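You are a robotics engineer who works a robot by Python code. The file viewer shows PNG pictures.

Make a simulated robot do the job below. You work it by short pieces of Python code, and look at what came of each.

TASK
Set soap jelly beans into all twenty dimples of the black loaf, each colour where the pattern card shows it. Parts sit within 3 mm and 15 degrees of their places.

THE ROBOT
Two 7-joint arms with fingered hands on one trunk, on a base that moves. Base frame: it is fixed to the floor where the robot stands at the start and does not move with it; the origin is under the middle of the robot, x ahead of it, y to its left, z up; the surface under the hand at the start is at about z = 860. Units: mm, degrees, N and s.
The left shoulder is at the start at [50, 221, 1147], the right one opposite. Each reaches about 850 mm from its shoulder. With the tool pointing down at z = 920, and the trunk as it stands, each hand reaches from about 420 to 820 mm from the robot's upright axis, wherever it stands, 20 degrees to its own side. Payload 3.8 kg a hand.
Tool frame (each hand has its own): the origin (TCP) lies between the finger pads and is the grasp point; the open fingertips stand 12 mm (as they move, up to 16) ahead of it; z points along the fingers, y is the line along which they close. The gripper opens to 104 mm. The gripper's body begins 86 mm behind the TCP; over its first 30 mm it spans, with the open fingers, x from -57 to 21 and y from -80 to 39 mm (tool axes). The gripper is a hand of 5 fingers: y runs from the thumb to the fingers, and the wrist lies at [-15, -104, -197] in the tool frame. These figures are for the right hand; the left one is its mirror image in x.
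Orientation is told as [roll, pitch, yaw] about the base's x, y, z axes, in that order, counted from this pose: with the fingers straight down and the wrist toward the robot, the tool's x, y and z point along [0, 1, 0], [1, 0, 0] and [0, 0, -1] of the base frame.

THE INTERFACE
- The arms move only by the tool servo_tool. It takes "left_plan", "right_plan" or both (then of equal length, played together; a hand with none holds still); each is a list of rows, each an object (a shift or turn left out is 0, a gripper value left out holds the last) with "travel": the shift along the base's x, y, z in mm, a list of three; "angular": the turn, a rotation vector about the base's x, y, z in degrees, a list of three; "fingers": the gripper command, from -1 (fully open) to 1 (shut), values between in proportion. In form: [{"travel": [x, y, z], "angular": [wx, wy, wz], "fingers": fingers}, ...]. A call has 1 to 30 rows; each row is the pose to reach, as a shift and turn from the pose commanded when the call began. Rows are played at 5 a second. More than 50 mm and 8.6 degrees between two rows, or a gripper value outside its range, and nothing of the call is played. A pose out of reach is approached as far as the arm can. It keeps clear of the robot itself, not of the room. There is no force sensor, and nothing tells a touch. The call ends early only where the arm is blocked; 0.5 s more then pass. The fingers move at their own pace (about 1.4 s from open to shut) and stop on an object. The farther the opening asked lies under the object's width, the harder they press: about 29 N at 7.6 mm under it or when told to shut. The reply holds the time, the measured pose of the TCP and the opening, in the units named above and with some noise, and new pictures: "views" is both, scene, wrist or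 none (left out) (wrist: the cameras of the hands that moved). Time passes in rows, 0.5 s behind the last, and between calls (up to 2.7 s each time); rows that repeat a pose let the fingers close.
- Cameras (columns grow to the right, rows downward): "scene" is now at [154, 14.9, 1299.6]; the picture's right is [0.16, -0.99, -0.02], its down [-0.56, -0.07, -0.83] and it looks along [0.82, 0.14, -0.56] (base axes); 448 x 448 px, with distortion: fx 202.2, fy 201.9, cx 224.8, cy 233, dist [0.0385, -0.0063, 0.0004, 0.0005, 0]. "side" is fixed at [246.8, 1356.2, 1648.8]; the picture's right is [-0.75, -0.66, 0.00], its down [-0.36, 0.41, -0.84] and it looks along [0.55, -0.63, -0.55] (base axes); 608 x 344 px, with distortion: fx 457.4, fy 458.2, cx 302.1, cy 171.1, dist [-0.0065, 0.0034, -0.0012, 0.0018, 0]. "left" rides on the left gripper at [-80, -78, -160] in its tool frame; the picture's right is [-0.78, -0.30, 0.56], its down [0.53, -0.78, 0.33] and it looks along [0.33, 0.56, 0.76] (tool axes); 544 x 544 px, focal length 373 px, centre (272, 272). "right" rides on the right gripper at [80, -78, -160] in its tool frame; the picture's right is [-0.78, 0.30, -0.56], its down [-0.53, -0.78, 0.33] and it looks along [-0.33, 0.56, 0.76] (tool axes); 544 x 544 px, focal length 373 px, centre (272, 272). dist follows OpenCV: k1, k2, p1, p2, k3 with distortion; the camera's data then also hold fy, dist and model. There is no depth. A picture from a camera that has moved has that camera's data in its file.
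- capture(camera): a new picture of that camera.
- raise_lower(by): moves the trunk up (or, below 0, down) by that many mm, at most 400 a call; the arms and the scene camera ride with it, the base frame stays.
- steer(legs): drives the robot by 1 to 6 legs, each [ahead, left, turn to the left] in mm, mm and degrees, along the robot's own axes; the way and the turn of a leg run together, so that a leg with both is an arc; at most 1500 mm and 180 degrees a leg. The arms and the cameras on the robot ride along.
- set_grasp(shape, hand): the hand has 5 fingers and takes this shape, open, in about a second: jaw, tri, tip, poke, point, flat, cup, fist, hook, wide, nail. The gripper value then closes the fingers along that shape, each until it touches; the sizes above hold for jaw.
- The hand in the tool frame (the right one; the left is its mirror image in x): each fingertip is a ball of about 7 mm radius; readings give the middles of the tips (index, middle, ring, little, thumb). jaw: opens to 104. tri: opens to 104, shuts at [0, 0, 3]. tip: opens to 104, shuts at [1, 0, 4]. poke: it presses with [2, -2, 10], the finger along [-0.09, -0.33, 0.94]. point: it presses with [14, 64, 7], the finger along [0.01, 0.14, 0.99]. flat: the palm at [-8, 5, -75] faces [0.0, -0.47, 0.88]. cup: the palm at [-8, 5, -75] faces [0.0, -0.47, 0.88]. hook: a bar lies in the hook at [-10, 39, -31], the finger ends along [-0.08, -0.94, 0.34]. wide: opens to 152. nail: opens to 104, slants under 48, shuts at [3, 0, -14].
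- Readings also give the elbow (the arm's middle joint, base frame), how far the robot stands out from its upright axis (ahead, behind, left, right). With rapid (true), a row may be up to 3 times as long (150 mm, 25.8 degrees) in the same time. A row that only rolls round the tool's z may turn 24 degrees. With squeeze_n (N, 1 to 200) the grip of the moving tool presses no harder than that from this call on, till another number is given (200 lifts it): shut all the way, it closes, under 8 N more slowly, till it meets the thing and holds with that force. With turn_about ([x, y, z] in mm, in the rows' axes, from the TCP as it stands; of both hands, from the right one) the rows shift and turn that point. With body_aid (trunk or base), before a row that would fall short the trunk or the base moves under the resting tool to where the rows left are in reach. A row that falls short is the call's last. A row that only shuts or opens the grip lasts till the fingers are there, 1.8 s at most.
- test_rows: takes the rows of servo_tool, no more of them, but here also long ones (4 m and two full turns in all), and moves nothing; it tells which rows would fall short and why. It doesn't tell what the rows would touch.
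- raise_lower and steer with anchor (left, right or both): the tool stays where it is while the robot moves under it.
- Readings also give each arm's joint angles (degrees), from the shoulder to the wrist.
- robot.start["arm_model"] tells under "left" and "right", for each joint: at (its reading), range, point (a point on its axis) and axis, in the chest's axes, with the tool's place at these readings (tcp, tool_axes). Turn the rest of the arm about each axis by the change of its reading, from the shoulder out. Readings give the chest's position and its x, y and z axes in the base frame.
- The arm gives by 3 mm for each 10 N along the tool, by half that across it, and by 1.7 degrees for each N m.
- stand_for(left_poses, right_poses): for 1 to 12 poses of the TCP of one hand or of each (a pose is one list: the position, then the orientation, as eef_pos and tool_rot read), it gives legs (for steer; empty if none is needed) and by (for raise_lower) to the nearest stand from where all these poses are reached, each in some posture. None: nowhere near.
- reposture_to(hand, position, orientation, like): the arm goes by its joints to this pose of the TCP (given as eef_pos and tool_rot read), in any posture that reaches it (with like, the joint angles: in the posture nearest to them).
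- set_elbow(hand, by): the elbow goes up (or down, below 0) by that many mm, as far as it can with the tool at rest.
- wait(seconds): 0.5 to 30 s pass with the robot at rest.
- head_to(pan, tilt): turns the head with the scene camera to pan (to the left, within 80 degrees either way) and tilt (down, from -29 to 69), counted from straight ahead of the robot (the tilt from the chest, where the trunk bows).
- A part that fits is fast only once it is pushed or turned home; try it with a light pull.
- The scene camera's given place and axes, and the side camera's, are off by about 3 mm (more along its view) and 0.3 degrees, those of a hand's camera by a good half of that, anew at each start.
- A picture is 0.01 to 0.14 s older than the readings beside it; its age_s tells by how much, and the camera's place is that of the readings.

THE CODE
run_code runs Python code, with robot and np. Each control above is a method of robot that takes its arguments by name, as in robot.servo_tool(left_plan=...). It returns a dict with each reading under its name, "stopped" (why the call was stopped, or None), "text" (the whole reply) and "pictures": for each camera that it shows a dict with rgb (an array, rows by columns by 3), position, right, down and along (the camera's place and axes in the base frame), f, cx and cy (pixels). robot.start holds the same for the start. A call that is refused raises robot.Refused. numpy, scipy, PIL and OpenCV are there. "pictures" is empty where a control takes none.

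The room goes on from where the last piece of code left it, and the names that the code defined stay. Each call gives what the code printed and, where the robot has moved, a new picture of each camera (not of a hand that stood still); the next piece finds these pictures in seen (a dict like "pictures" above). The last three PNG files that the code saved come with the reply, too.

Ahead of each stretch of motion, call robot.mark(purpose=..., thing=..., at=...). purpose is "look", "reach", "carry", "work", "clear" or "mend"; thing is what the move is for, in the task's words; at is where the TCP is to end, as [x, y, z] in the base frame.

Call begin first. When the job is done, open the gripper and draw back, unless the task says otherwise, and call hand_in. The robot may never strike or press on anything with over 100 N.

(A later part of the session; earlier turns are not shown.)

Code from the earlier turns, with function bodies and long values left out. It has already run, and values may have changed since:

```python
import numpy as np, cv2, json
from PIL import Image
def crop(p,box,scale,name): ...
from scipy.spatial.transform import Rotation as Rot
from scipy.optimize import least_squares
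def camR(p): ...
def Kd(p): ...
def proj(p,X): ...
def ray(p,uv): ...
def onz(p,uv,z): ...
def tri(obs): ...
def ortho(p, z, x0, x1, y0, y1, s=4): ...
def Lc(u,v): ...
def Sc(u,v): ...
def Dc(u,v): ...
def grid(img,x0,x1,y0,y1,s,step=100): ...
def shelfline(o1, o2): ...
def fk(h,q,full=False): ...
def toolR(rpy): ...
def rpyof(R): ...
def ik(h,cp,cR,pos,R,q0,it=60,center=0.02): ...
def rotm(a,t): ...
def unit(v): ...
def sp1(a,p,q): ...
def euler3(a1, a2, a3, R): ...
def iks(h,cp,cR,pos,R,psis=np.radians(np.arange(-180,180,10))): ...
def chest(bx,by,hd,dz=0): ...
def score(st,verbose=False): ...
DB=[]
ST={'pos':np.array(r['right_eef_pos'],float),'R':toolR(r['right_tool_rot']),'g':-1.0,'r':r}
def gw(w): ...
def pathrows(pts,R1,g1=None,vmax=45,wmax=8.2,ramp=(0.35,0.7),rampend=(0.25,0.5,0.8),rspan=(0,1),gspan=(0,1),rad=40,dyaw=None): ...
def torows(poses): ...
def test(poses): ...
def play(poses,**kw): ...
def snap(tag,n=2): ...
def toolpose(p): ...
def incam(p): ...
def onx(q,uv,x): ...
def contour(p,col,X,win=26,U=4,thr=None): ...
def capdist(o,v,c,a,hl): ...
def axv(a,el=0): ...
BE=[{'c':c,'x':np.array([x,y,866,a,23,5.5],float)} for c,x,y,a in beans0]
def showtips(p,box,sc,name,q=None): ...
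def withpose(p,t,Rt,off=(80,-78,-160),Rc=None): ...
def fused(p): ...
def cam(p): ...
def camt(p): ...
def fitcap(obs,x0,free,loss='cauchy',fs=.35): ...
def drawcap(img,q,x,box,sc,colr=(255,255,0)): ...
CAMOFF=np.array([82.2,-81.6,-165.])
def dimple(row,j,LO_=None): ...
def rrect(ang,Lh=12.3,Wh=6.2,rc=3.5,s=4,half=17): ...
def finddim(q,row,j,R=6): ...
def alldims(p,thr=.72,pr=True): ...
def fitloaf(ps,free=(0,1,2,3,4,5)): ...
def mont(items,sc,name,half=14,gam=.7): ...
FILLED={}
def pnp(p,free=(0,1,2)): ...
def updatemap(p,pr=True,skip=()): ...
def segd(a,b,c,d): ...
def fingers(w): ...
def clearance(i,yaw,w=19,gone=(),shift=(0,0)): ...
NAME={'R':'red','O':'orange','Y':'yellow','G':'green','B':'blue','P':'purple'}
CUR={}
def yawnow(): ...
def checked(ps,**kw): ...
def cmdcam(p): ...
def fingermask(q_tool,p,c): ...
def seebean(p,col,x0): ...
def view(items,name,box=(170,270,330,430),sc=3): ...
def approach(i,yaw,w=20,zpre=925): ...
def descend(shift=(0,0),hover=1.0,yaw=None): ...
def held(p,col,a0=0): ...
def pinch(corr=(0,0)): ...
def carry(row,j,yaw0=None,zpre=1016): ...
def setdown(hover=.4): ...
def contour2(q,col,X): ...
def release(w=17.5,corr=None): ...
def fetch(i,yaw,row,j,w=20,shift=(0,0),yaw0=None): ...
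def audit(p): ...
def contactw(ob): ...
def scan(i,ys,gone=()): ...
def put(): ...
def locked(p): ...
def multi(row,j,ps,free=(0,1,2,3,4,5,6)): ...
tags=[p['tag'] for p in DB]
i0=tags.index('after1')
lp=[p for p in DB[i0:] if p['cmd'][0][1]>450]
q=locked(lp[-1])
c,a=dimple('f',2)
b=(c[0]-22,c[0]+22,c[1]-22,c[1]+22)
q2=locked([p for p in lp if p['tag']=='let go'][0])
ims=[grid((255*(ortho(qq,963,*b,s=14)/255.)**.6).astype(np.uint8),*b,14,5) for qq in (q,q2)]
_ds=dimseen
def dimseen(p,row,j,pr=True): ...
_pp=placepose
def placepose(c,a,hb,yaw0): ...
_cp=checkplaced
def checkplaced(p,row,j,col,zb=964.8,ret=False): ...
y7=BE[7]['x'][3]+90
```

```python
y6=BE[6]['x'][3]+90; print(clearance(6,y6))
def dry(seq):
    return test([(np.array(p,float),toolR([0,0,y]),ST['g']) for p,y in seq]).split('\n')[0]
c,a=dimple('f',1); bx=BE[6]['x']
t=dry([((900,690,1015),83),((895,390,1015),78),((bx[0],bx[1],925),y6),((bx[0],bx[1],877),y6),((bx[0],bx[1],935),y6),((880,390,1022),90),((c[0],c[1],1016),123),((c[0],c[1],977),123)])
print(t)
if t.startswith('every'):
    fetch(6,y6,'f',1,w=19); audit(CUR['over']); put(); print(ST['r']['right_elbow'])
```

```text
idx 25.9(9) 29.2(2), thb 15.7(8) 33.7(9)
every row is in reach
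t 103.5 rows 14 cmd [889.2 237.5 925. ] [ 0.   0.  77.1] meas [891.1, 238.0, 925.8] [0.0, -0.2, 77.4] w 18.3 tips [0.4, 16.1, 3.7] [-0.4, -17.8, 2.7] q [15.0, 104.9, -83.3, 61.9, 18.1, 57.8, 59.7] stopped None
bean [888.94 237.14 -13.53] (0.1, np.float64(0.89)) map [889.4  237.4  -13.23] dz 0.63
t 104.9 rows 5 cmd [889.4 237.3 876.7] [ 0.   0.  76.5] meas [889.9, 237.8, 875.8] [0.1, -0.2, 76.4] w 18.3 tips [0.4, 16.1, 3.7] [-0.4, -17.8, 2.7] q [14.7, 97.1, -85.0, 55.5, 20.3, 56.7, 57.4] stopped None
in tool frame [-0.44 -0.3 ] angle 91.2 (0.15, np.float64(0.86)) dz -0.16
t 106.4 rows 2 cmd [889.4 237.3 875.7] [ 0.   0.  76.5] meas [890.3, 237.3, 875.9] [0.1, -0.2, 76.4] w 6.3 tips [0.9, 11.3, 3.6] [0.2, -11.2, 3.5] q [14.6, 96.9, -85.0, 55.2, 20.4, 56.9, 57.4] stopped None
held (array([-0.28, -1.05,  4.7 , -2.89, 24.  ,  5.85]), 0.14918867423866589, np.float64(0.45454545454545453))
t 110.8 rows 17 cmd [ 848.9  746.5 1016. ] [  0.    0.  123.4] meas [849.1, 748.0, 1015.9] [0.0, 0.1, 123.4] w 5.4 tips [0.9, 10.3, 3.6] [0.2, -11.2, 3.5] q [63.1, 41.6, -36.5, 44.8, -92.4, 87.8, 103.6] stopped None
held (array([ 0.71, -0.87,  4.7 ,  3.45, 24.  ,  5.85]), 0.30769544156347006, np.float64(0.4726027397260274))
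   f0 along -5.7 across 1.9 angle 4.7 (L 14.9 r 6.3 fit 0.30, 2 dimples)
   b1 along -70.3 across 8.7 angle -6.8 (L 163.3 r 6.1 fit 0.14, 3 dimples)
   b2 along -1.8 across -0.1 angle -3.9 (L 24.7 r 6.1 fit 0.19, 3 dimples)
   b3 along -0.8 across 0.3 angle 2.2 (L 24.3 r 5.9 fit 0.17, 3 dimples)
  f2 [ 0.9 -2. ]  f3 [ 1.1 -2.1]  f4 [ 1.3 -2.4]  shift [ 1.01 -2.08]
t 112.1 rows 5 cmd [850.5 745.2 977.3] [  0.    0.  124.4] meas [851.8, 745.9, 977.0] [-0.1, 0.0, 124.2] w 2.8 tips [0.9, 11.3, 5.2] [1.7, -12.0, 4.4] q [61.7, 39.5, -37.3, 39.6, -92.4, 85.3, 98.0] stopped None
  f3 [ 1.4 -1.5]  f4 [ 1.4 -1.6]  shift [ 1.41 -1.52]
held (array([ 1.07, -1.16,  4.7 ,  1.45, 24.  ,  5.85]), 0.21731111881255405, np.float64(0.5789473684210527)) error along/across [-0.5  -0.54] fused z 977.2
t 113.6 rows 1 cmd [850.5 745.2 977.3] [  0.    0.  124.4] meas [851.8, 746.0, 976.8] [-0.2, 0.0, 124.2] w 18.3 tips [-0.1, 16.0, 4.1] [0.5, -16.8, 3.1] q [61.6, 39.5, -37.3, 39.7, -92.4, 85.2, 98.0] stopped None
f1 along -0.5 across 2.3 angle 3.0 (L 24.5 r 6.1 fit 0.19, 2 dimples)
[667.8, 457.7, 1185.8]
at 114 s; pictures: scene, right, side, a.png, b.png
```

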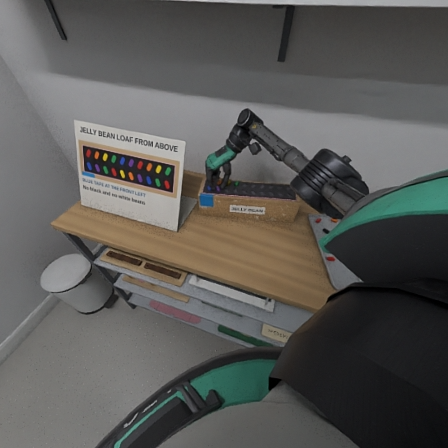

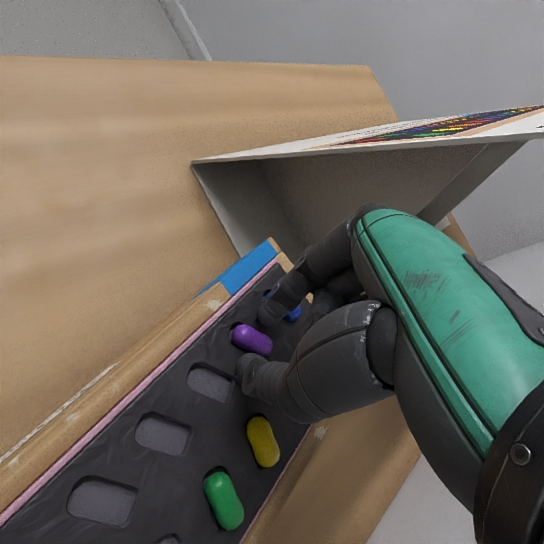

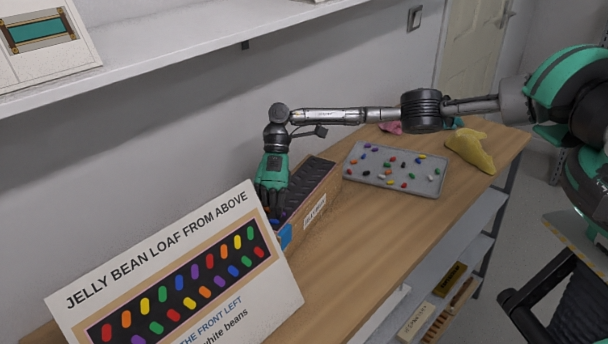

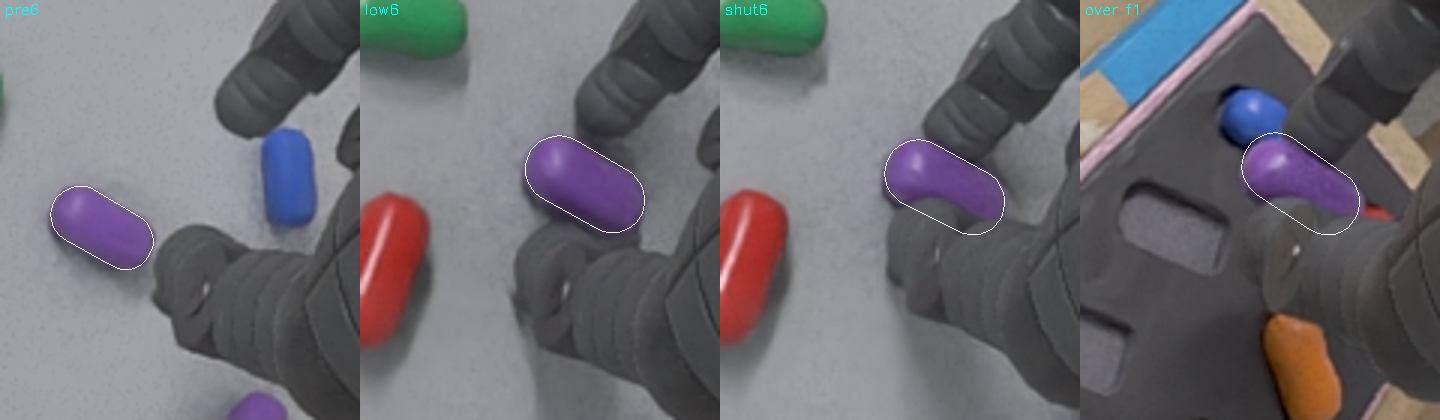

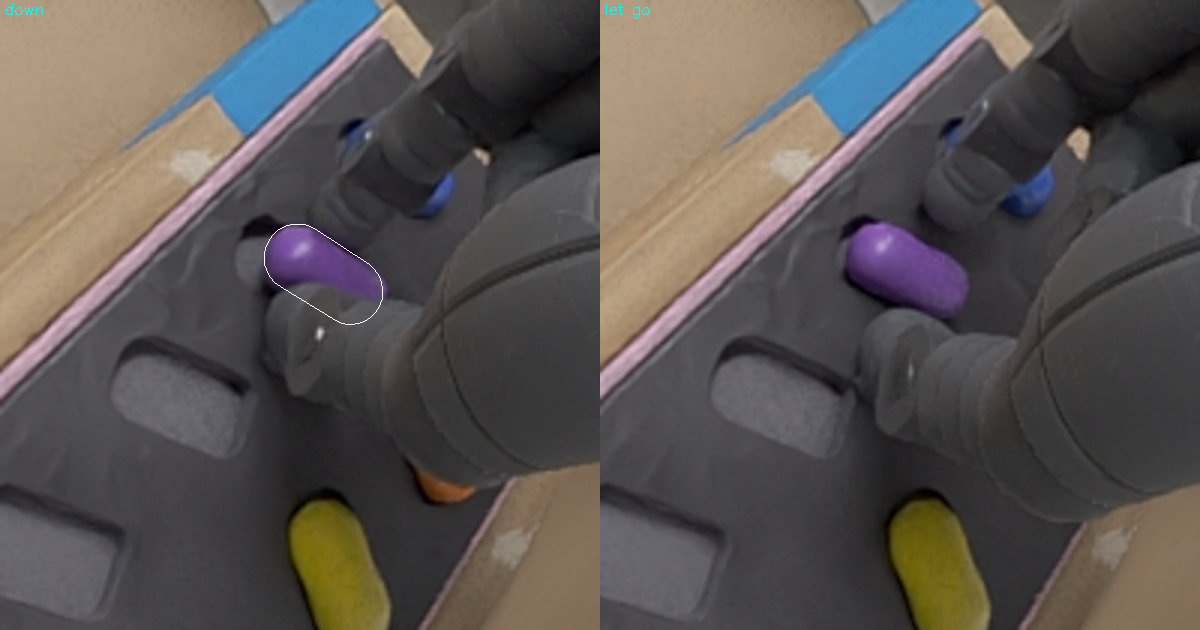

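```python
def outline(im,b,s,c,a,L=27,W=15,rc=4,colr=(0,255,0)):
    pts=[]
    for k,(su,sv) in enumerate([(1,1),(-1,1),(-1,-1),(1,-1)]):
        for t in np.linspace(0,90,6)+90*k:
            pts.append(c+axv(a)*(su*(L/2-rc)+rc*np.cos(np.radians(t)))+axv(a+90)*(sv*(W/2-rc)+rc*np.sin(np.radians(t))))
    pts=np.array(pts); uv=np.c_[(b[3]-pts[:,1])*s,(b[1]-pts[:,0])*s].astype(np.int32); cv2.polylines(im,[uv],True,colr,1)
pA=[p for p in DB if p['tag']=='over b2'][0]; pB=[p for p in DB if p['tag']=='over f0'][0]
ims=[]
for p in (pA,pB):
    c,a=dimple('b',2); b=(c[0]-62,c[0]+28,c[1]-55,c[1]+15); s=10
    im=(255*(np.clip(ortho(locked(p),963.2,*b,s=s)/140.,0,1))**.8).astype(np.uint8)
    for k in (('b',2),('b',3),('f',2),('f',3)):
        c,a=dimple(*k); outline(im,b,s,c+[-1.3,.6,0],a)
    ims.append(im)
Image.fromarray(np.hstack(ims)).save('a.png')
```

```text
at 114 s; pictures: a.png
```

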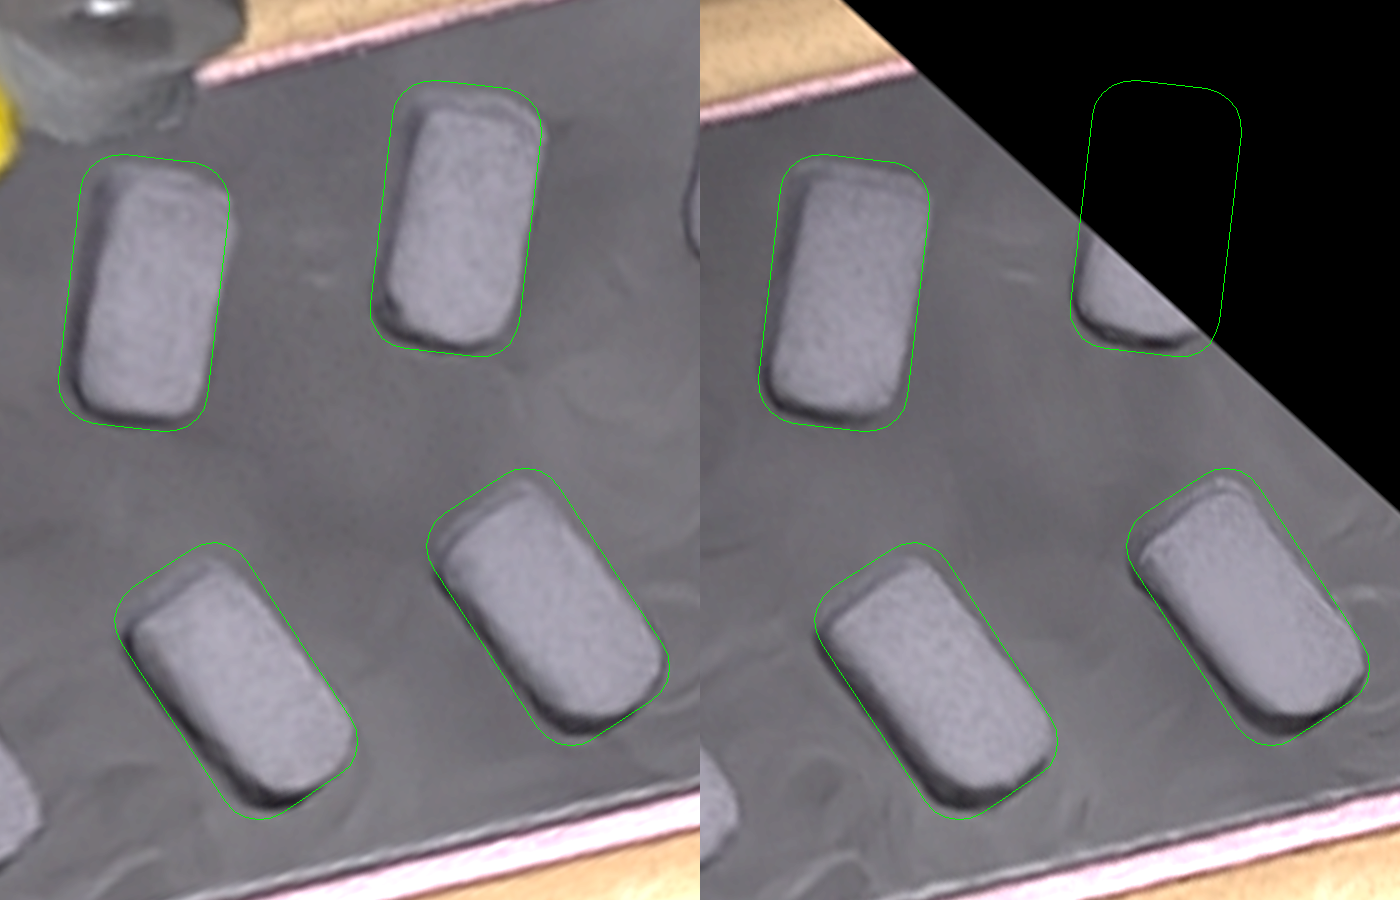

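```python
OFF={'b':np.array([-1.3,.6,0]),'f':np.array([-1.6,1.0,0])}
def dimseen(p,row,j,pr=True):
    c,a=_ds(p,row,j,pr); return c+OFF[row],a
def placepose(c,a,hb,yaw0):
    xy,yaw=_pp(c,a,hb,yaw0); return xy-(toolR([0,0,yaw])@np.array([.4,0,0]))[:2],yaw
def audit(p):
    o=[]
    for (row,j),col in FILLED.items():
        uv=proj(cmdcam(p),dimple(row,j)[0])[0]
        if 25<uv[0]<520 and 25<uv[1]<520:
            x=checkplaced(p,row,j,col,ret=True)
            if x is not None and 22.5<x[4]<26 and 5.5<x[5]<6.6 and CUR['nd']>0:
                c,a=dimseen(p,row,j,False); d=x[:3]-c; o.append('%s%d(%.1f,%.1f,%.0f)'%(row,j,d@axv(a),d@axv(a+90),x[3]-a))
    print('audit',' '.join(o))
def cycle(i,row,j,yaw=None,w=19,shift=(0,0),yaw0=None):
    yaw=BE[i]['x'][3]+90 if yaw is None else yaw
    print(i,BE[i]['x'][[0,1,3]],clearance(i,yaw,w,shift=shift))
    fetch(i,yaw,row,j,w=w,shift=shift,yaw0=yaw0); audit(CUR['over']); put(); print('elbow',ST['r']['right_elbow'])
cycle(13,'f',2)
```

```text
13 [759.26 258.13 -32.71] idx 31.2(12) 37.4(10), thb 19.1(bw) 44.3(18)
t 117.1 rows 15 cmd [759.3 258.1 925. ] [ 0.   0.  57.3] meas [760.0, 258.5, 922.7] [0.0, -0.3, 57.1] w 19.6 tips [-0.1, 16.0, 4.1] [0.5, -16.8, 3.1] q [57.5, 132.2, -112.3, 107.8, -5.0, 23.3, 77.9] stopped None
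bean [759.51 258.12 -31.84] (0.11, np.float64(0.86)) map [759.27 258.36 -32.37] dz -0.6
t 118.4 rows 5 cmd [760.  258.2 877.9] [ 0.   0.  58.2] meas [759.5, 259.7, 877.3] [0.0, -0.3, 58.1] w 19.6 tips [-0.1, 16.0, 4.1] [0.5, -16.8, 3.1] q [65.7, 126.6, -121.5, 102.2, -3.5, 21.9, 72.5] stopped None
in tool frame [0.02 0.12] angle 90.0 (0.17, np.float64(0.85)) dz 0.08
t 119.9 rows 2 cmd [760.  258.2 876.9] [ 0.   0.  58.2] meas [759.9, 259.1, 875.9] [0.0, -0.3, 58.1] w 8.8 tips [1.7, 9.9, 4.9] [0.2, -12.7, 3.1] q [65.9, 126.5, -121.7, 102.1, -3.4, 21.8, 72.3] stopped None
held (array([ 0.54, -2.44,  4.7 ,  3.09, 24.  ,  5.85]), 0.12352137726831369, np.float64(0.49612403100775193))
t 123.8 rows 16 cmd [ 856.2  716.9 1016. ] [  0.    0.  123.4] meas [857.8, 718.2, 1013.5] [-0.2, -0.1, 123.5] w 8.5 tips [1.7, 9.9, 4.9] [0.2, -12.7, 3.1] q [59.5, 46.0, -34.2, 49.3, -90.6, 89.0, 103.1] stopped None
held (array([ 0.27, -2.52,  4.7 ,  2.2 , 24.  ,  5.85]), 0.18001097250914277, np.float64(0.5))
audit b3(0.1,0.5,1)
  b4 [ 0.8 -1.6]  f3 [ 0.4 -1.5]  f4 [ 0.8 -1.7]  f5 [ 1.  -1.8]  shift [ 0.61 -1.6 ]
t 125.0 rows 5 cmd [854.9 716.2 978.1] [  0.   0. 124.] meas [856.4, 716.3, 976.2] [0.0, -0.1, 124.0] w 8.5 tips [1.7, 9.9, 4.9] [0.2, -12.7, 3.1] q [56.8, 44.7, -34.7, 46.7, -90.3, 86.1, 99.4] stopped None
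  f4 [ 1.4 -1. ]  shift [ 1.36 -0.99]
held (array([ 0.83, -2.2 ,  4.7 ,  1.71, 24.  ,  5.85]), 0.16274970566539881, np.float64(0.48872180451127817)) error along/across [-1.13  0.23] fused z 977.2
t 126.5 rows 1 cmd [854.9 716.2 978.1] [  0.   0. 124.] meas [856.4, 716.3, 976.5] [0.0, -0.1, 124.0] w 16.2 tips [-0.2, 16.9, 4.7] [0.2, -15.9, 2.4] q [56.8, 44.8, -34.7, 46.8, -90.3, 86.1, 99.4] stopped None
f2 along -0.1 across 1.8 angle 0.4 (L 23.8 r 6.0 fit 0.17, 1 dimples)
elbow [675.4, 427.2, 1175.7]
at 127 s; pictures: scene, right, side, a.png, b.png
```

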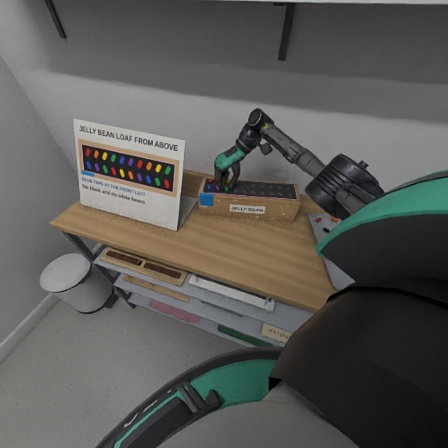

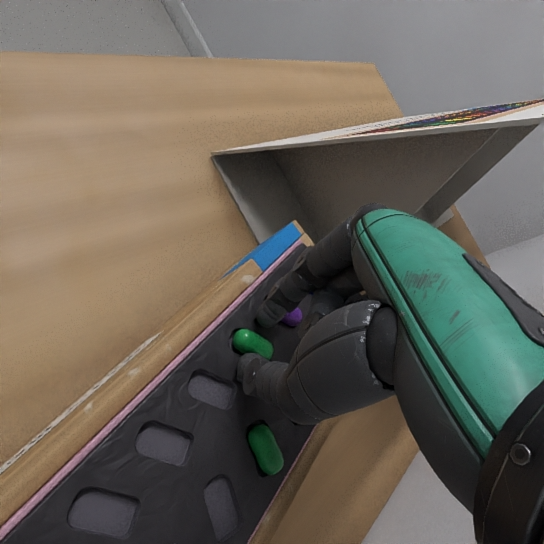

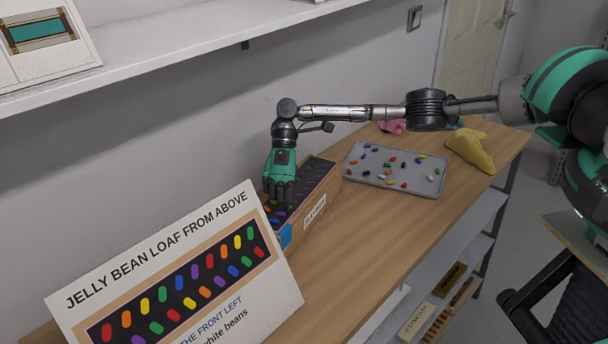

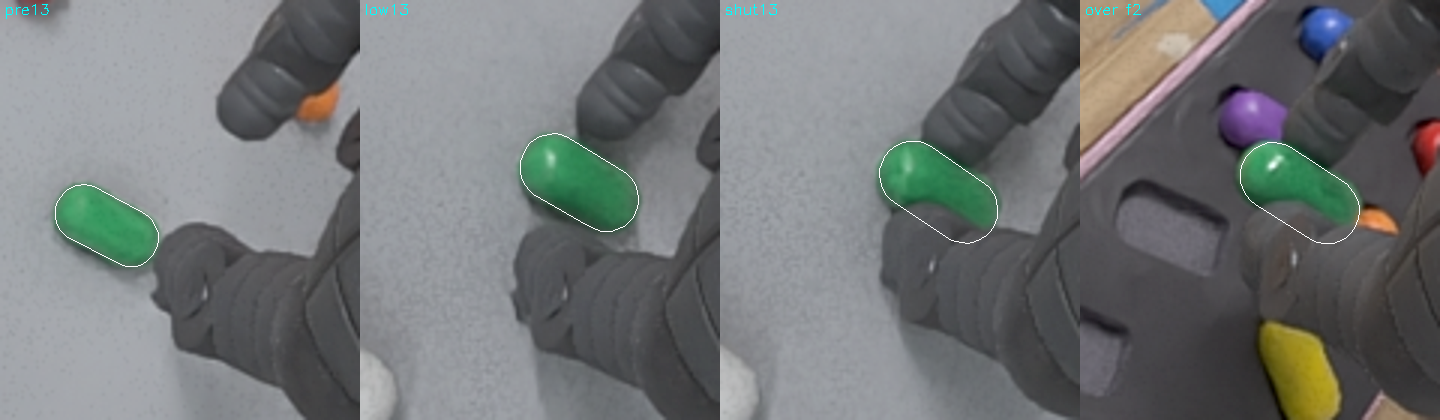

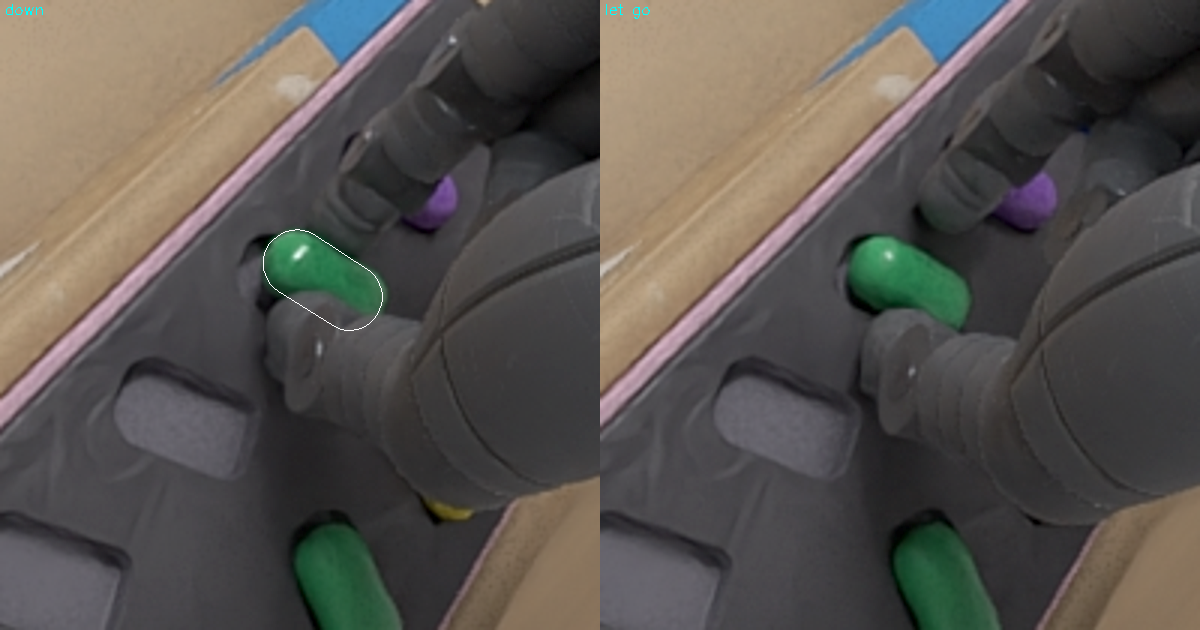

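```python
cycle(12,'f',3)
```

```text
12 [749.62 320.92 -82.64] idx 4.5(11) 15.8(rim), thb 6.8(rim) 39.9(11)
t 130.6 rows 18 cmd [749.6 320.9 925. ] [0.  0.  7.4] meas [750.6, 321.5, 925.0] [-0.2, 0.1, 7.5] w 18.0 tips [1.1, 16.5, 4.4] [0.2, -16.6, 3.0] q [16.2, 127.9, -84.3, 132.4, -10.6, -31.9, 146.4] stopped None
bean [749.87 321.88 -82.21] (0.09, np.float64(0.93)) map [749.93 321.49 -82.44] dz -0.05
t 131.8 rows 5 cmd [750.2 321.5 877.3] [0.  0.  7.8] meas [750.8, 323.3, 876.5] [-0.3, 0.1, 7.6] w 18.1 tips [1.1, 16.5, 4.4] [0.2, -16.6, 3.0] q [17.0, 117.7, -87.3, 126.5, -13.2, -36.2, 146.5] stopped None
in tool frame [-0.3  -0.02] angle 89.1 (0.08, np.float64(0.86)) dz -0.22
t 133.3 rows 2 cmd [750.2 321.5 876.3] [0.  0.  7.8] meas [750.5, 323.4, 876.4] [-0.3, 0.0, 7.6] w 6.8 tips [2.3, 9.9, 4.0] [0.4, -13.1, 2.8] q [17.1, 117.6, -87.4, 126.5, -13.3, -36.4, 146.6] stopped None
held (array([ 0.1 , -1.69,  4.7 ,  1.02, 24.  ,  5.85]), 0.07735988781006853, np.float64(0.49612403100775193))
t 137.5 rows 18 cmd [ 863.6  684.8 1016. ] [  0.    0.  123.4] meas [863.1, 685.2, 1015.7] [-0.1, -0.1, 123.4] w 6.9 tips [2.3, 9.9, 4.0] [0.8, -11.6, 2.7] q [57.9, 52.9, -38.6, 53.8, -83.2, 87.6, 102.6] stopped None
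held (array([ 0.61, -1.4 ,  4.7 , -1.6 , 24.  ,  5.85]), 0.12262914438551897, np.float64(0.44755244755244755))
audit 
  b5 [ 2.  -1.7]  f4 [ 1.7 -1.8]  f5 [ 2.  -1.7]  f6 [ 2.  -1.9]  shift [ 1.85 -1.77]
t 138.6 rows 5 cmd [864.5 684.1 976.9] [  0.    0.  122.9] meas [865.1, 686.6, 976.6] [-0.1, -0.2, 122.7] w 6.9 tips [2.3, 9.9, 4.0] [0.8, -11.6, 2.7] q [55.4, 51.1, -39.2, 50.3, -83.3, 84.3, 99.2] stopped None
  f5 [ 1.3 -1.6]  f6 [ 1.2 -1.7]  shift [ 1.26 -1.61]
held (array([ 0.57, -1.16,  4.7 , -1.1 , 24.  ,  5.85]), 0.19254870062715135, np.float64(0.45185185185185184)) error along/across [ 0.85 -0.21] fused z 976.9
t 139.8 rows 1 cmd [864.5 684.1 976.9] [  0.    0.  122.9] meas [865.3, 686.5, 976.7] [-0.1, -0.1, 122.7] w 15.3 tips [0.2, 16.4, 3.9] [0.3, -17.1, 2.3] q [55.4, 51.2, -39.2, 50.3, -83.3, 84.3, 99.2] stopped None
f3 along 0.5 across 1.5 angle 1.5 (L 24.6 r 5.9 fit 0.19, 2 dimples)
elbow [678.9, 398.1, 1185.5]
at 140 s; pictures: scene, right, side, a.png, b.png
```

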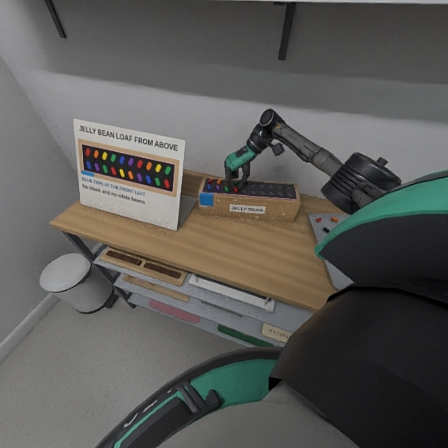

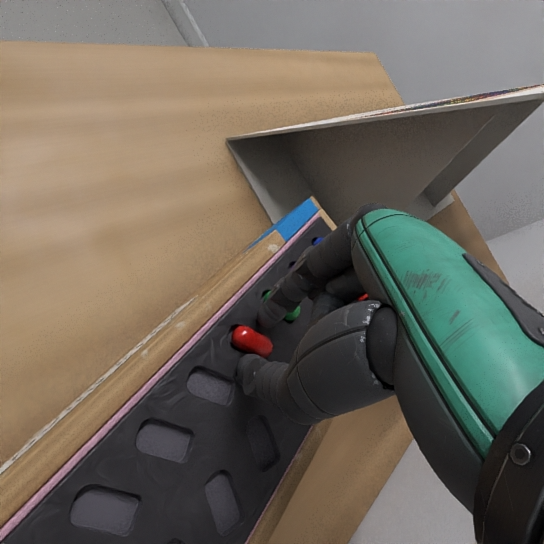

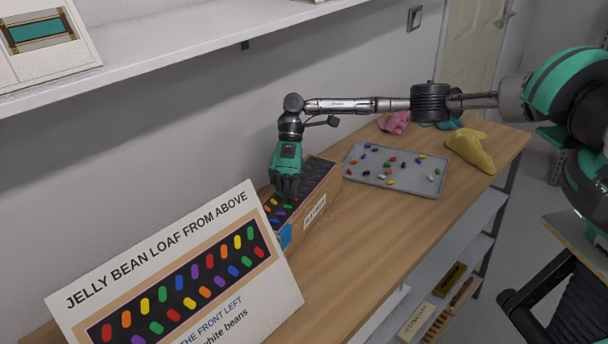

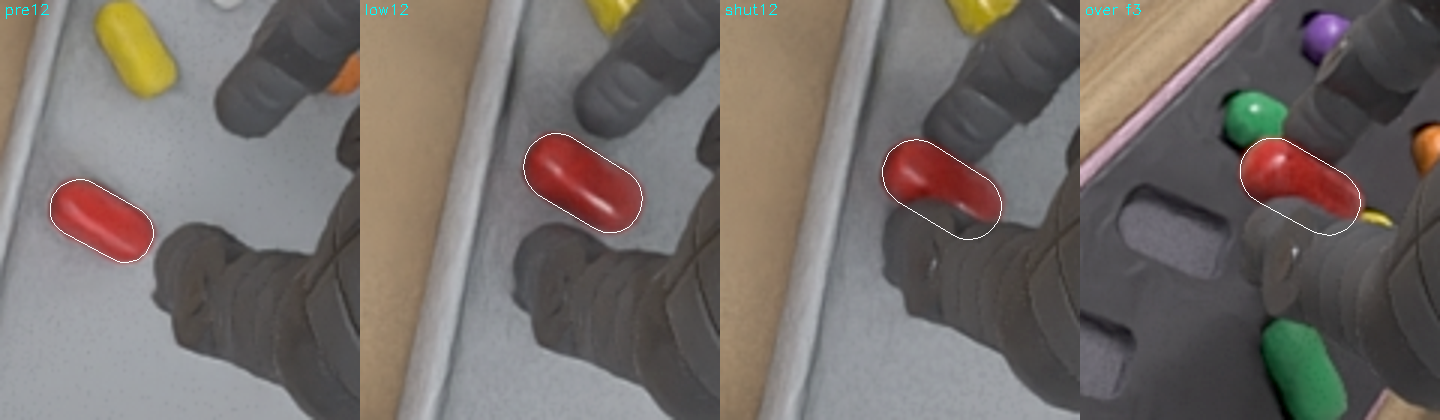

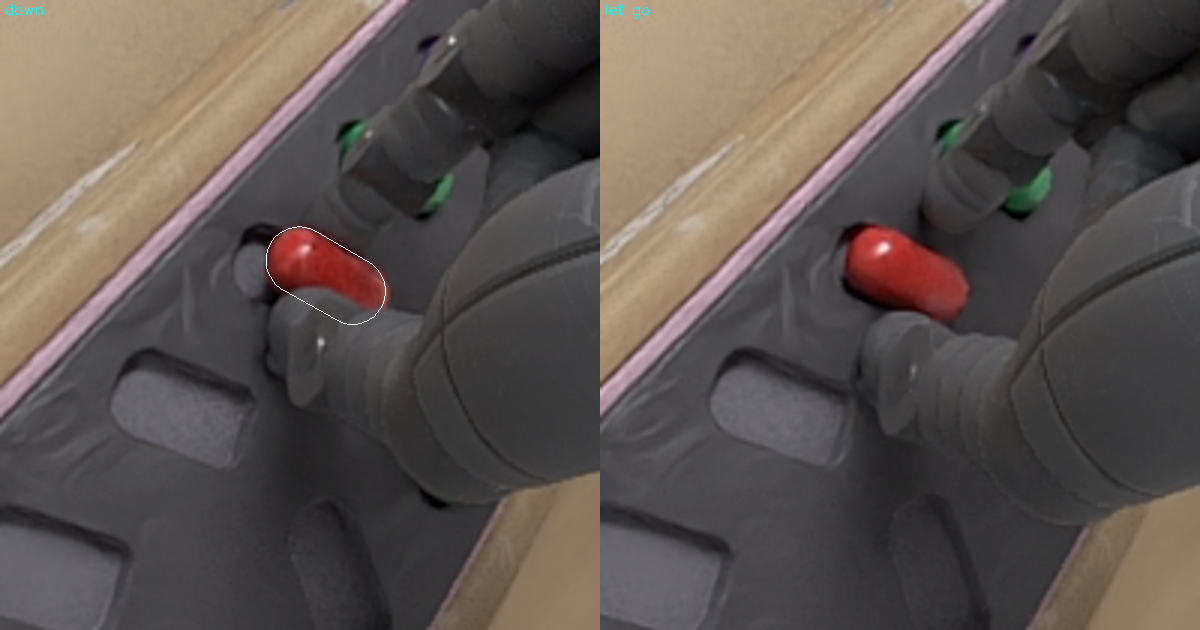

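```python
cycle(2,'b',4)
crop(CUR['rel_p'],(120,100,330,420),3.2,'c.png')
```

```text
2 [935.36 261.56 -75.84] idx 12.8(rim) 31.2(3), thb 38.1(3) 39.3(1)
t 143.6 rows 17 cmd [935.4 261.6 925. ] [ 0.   0.  14.2] meas [936.6, 261.3, 924.1] [0.1, 0.1, 14.2] w 16.1 tips [0.2, 16.4, 3.9] [0.3, -17.1, 2.3] q [21.7, 112.9, -80.4, 87.0, -8.0, 2.9, 136.1] stopped None
bean [935.57 262.92 -75.12] (0.11, np.float64(0.93)) map [935.59 262.5  -75.36] dz -0.16
t 145.0 rows 5 cmd [936.  262.6 877.5] [ 0.   0.  14.9] meas [936.5, 263.3, 876.0] [-0.4, 0.0, 14.9] w 16.1 tips [0.2, 16.4, 3.9] [0.3, -17.1, 2.3] q [29.6, 105.2, -88.0, 81.7, -8.5, 0.7, 132.4] stopped None
in tool frame [-0.33 -0.29] angle 89.2 (0.1, np.float64(0.86)) dz -0.65
t 146.2 rows 2 cmd [936.  262.6 876.5] [ 0.   0.  14.9] meas [936.2, 263.8, 875.9] [-0.4, -0.1, 14.9] w 7.1 tips [1.0, 10.0, 4.2] [-0.6, -12.4, 3.0] q [30.1, 105.1, -88.4, 81.7, -8.5, 0.6, 132.3] stopped None
held (array([ 0.32, -1.57,  4.7 ,  0.18, 24.  ,  5.85]), 0.10504194404559719, np.float64(0.4573643410852713))
t 149.5 rows 14 cmd [ 911.3  662.7 1016. ] [ 0.   0.  83.4] meas [911.5, 663.3, 1015.6] [0.0, 0.1, 83.6] w 6.9 tips [1.0, 10.0, 4.2] [-0.6, -12.4, 3.0] q [-55.8, 119.7, 24.8, 68.4, -24.6, 39.0, 120.2] stopped None
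held (array([ 0.44, -1.52,  4.7 , -0.04, 24.  ,  5.85]), 0.07917770736481078, np.float64(0.45454545454545453))
audit b1(-0.5,1.2,-5) b2(-0.8,0.7,-4) b3(-0.2,0.8,0) f1(0.6,1.4,2) f2(0.0,1.7,0) f3(0.7,0.9,2)
  b4 [ 0.4 -0.8]  b5 [ 0.4 -0.9]  b6 [ 0.7 -0.9]  f4 [ 0.2 -0.6]  f5 [ 0.1 -0.8]  f6 [ 0.3 -0.8]  shift [ 0.39 -0.78]
t 150.9 rows 5 cmd [910.5 662.4 977.1] [ 0.   0.  83.4] meas [910.6, 663.9, 977.0] [0.0, 0.1, 83.6] w 6.9 tips [1.0, 10.0, 4.2] [-0.6, -12.4, 3.0] q [-63.7, 120.9, 26.8, 66.1, -18.4, 35.6, 114.2] stopped None
  b6 [ 1.8 -1.3]  f4 [ 1.3 -0.9]  f5 [ 1.4 -1. ]  f6 [ 1.3 -1.3]  shift [ 1.42 -1.05]
held (array([ 0.59, -0.93,  4.7 , -2.2 , 24.  ,  5.85]), 0.07174670500273628, np.float64(0.45985401459854014)) error along/across [-0.8   0.74] fused z 977.3
t 152.1 rows 1 cmd [910.5 662.4 977.1] [ 0.   0.  83.4] meas [911.1, 663.6, 976.8] [0.0, 0.1, 83.6] w 16.8 tips [0.2, 16.3, 4.5] [0.2, -16.5, 2.7] q [-63.6, 120.9, 26.7, 66.1, -18.4, 35.6, 114.2] stopped None
b4 along 0.6 across 0.8 angle -2.9 (L 24.2 r 6.3 fit 0.12, 4 dimples)
elbow [695.2, 369.4, 1328.0]
at 152 s; pictures: scene, right, side, a.png, b.png, c.png
```

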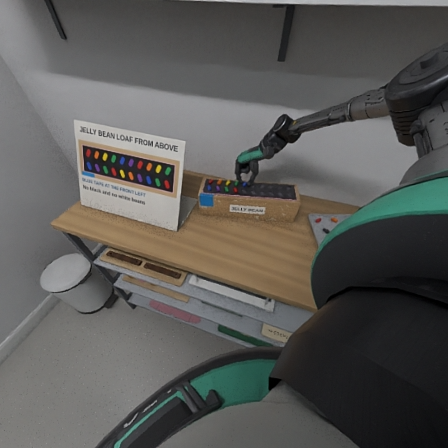

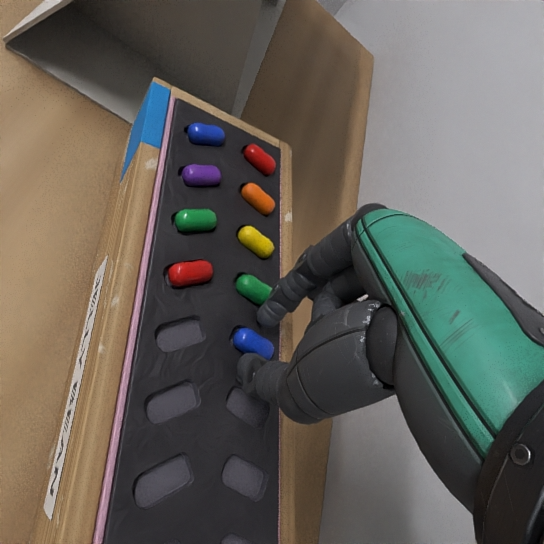

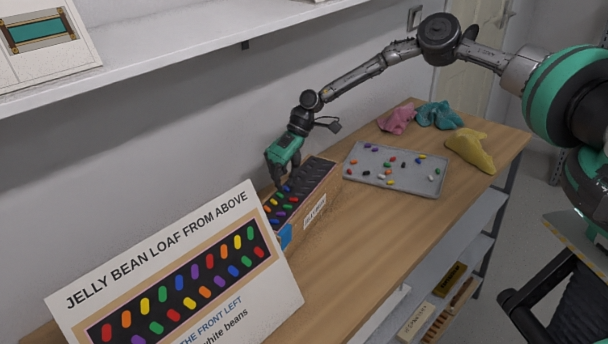

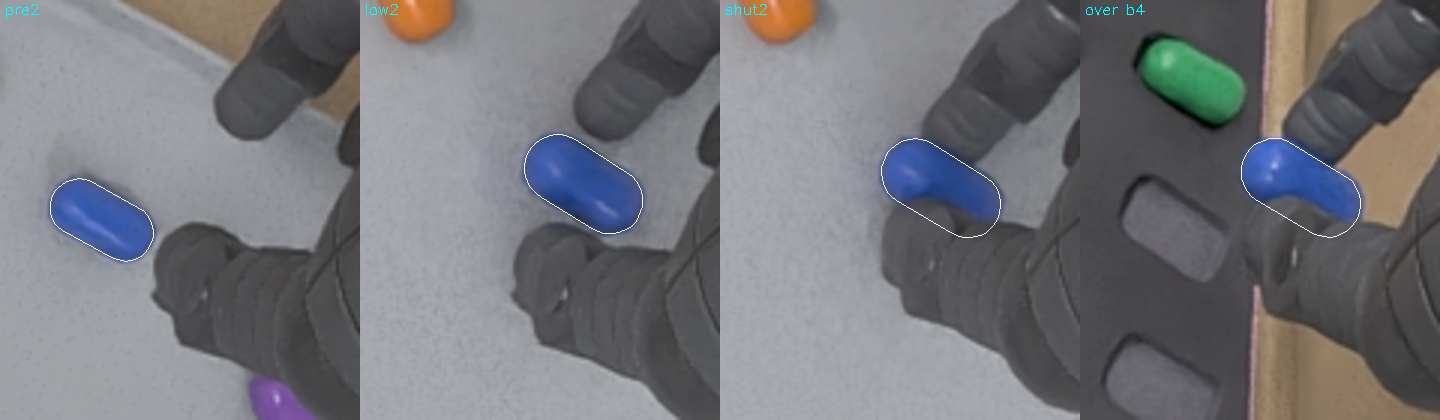

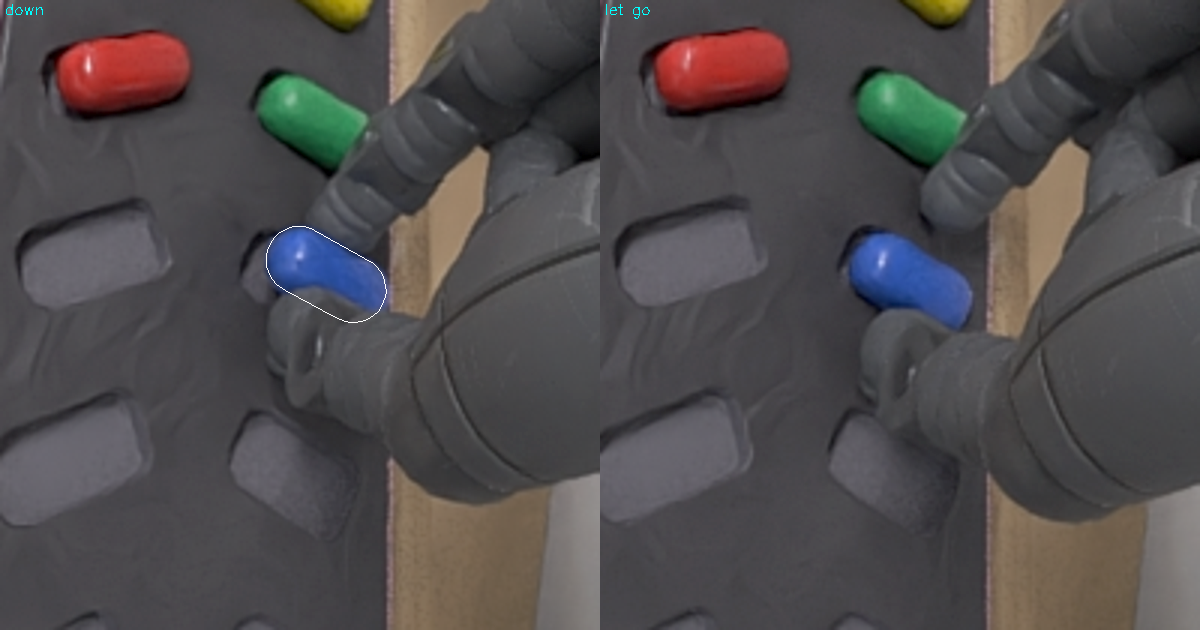

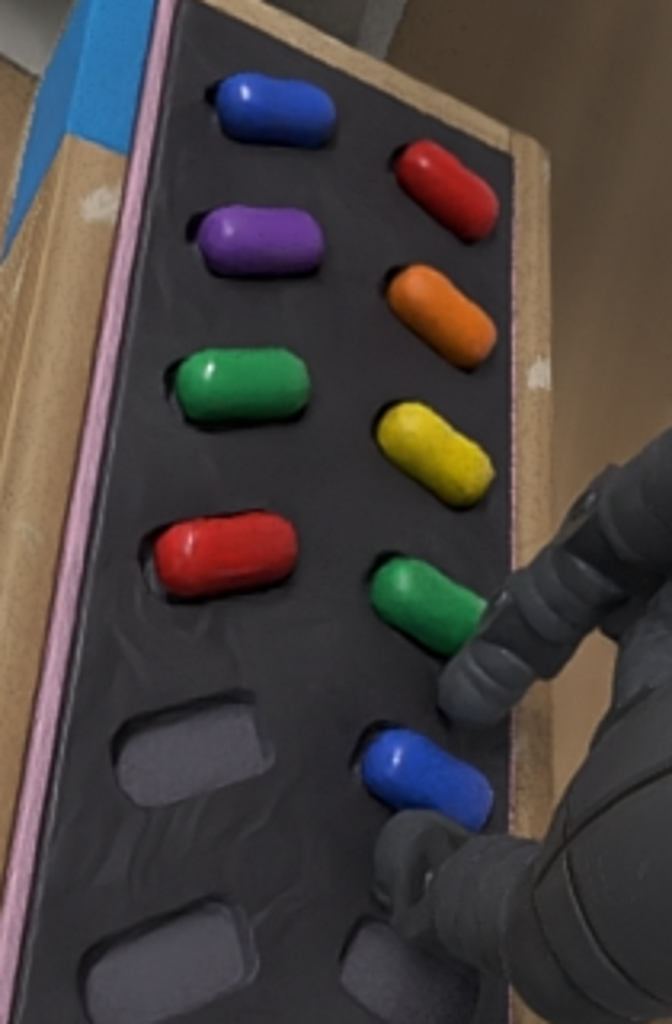

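```python
def put(w=17.5):
    err=setdown(hover=1.0)
    if np.abs(err).max()<1.7: release(w)
    elif np.abs(err).max()<2.8: release(w,corr=CUR['dxy']*.7)
    else: print('NOT RELEASED')
    view(CUR['views'][-2:],'b.png',box=(150,250,350,460))
y16=BE[16]['x'][3]; print(clearance(16,y16,31))
x=approach(16,y16,31)
off=descend()
view(CUR['views'],'a.png',box=(170,250,330,440))
```

```text
idx 13.8(15) 14.4(rim), thb 4.6(rim) 32.9(15)
t 155.7 rows 16 cmd [790.1 138.  925. ] [ 0.   0.  27.6] meas [790.9, 137.8, 924.3] [-0.2, -0.1, 27.7] w 29.7 tips [-0.7, 22.7, 4.6] [0.2, -23.5, 2.8] q [65.6, 137.2, -119.5, 96.6, -6.8, 18.7, 95.6] stopped None
bean [789.52 138.53  28.55] (0.1, np.float64(1.0)) map [789.84 138.39  28.  ] dz -0.09
t 157.2 rows 5 cmd [790.  138.3 877.4] [ 0.   0.  28.5] meas [790.0, 138.4, 876.5] [-0.2, -0.1, 28.7] w 29.9 tips [-0.7, 22.7, 4.6] [0.2, -23.5, 2.8] q [75.3, 134.1, -127.4, 91.5, -8.9, 17.7, 92.7] stopped None
in tool frame [-0.12  0.56] angle 179.5 (0.12, np.float64(1.0)) dz -0.37
at 157 s; pictures: scene, right, side, a.png
```

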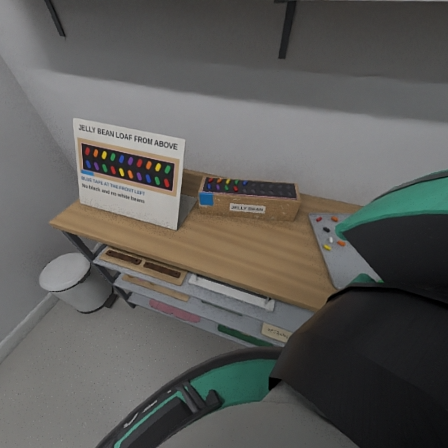

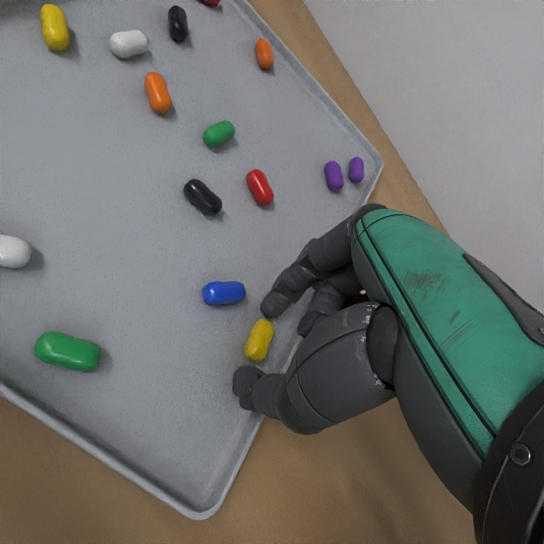

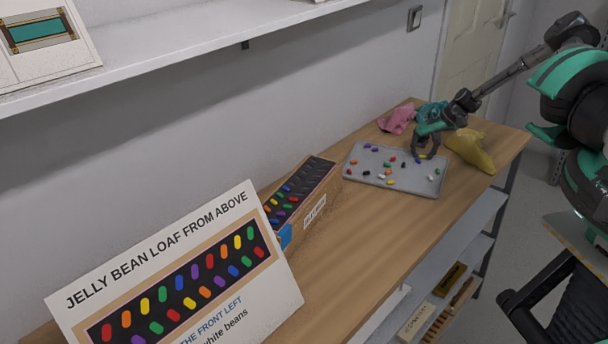

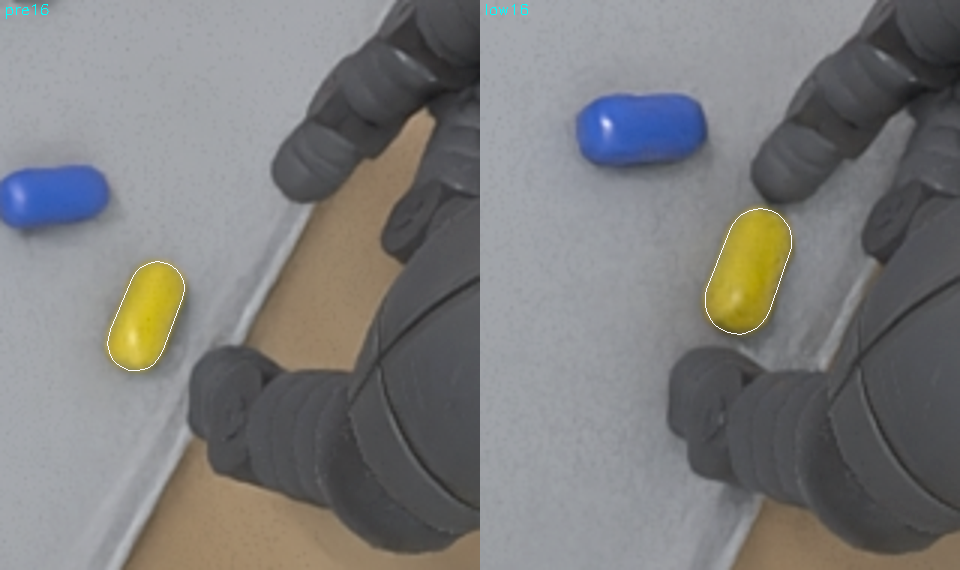

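```python
def liftcheck(h=18):
    robot.mark(purpose="carry",thing=NAME[CUR['col']]+" jelly bean",at=[float(ST['pos'][0]),float(ST['pos'][1]),float(ST['pos'][2]+h)])
    play(pathrows([ST['pos']+[0,0,h]],ST['R'],vmax=9,ramp=(.5,),rampend=()))
    for k in range(2):
        p=snap('lifted',2); hh=held(p,CUR['col'],CUR['hb'][3]); print('held',hh)
    CUR['views'].append((p,camt(p),None if hh is None else hh[0]))
    if hh is not None: CUR['hb']=hh[0]
    return hh
pinch()
liftcheck()
view(CUR['views'][-3:],'a.png',box=(200,280,320,420),sc=4)
```

```text
t 158.6 rows 2 cmd [790.  138.3 876.4] [ 0.   0.  28.5] meas [790.2, 138.5, 876.5] [-0.2, -0.2, 28.7] w 18.3 tips [0.0, 15.4, 3.4] [0.4, -18.0, 2.6] q [75.5, 134.0, -127.5, 91.4, -8.9, 17.7, 92.7] stopped None
held (array([  0.68,  -1.53,   4.7 , -90.23,  24.  ,   5.85]), 0.13322214506551688, np.float64(0.6060606060606061))
t 159.6 rows 3 cmd [790.  138.3 894.4] [ 0.   0.  28.5] meas [789.5, 139.3, 893.9] [-0.1, -0.3, 28.6] w 18.3 tips [0.0, 15.4, 3.4] [0.4, -18.0, 2.6] q [71.6, 135.1, -124.4, 93.6, -8.4, 18.0, 93.8] stopped None
held (array([  0.47,  -1.43,   4.7 , -90.48,  24.  ,   5.85]), 0.10567355779081433, np.float64(0.6015037593984962))
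held (array([  0.48,  -1.49,   4.7 , -90.59,  24.  ,   5.85]), 0.11233336008020345, np.float64(0.5895522388059702))
at 160 s; pictures: scene, right, side, a.png
```

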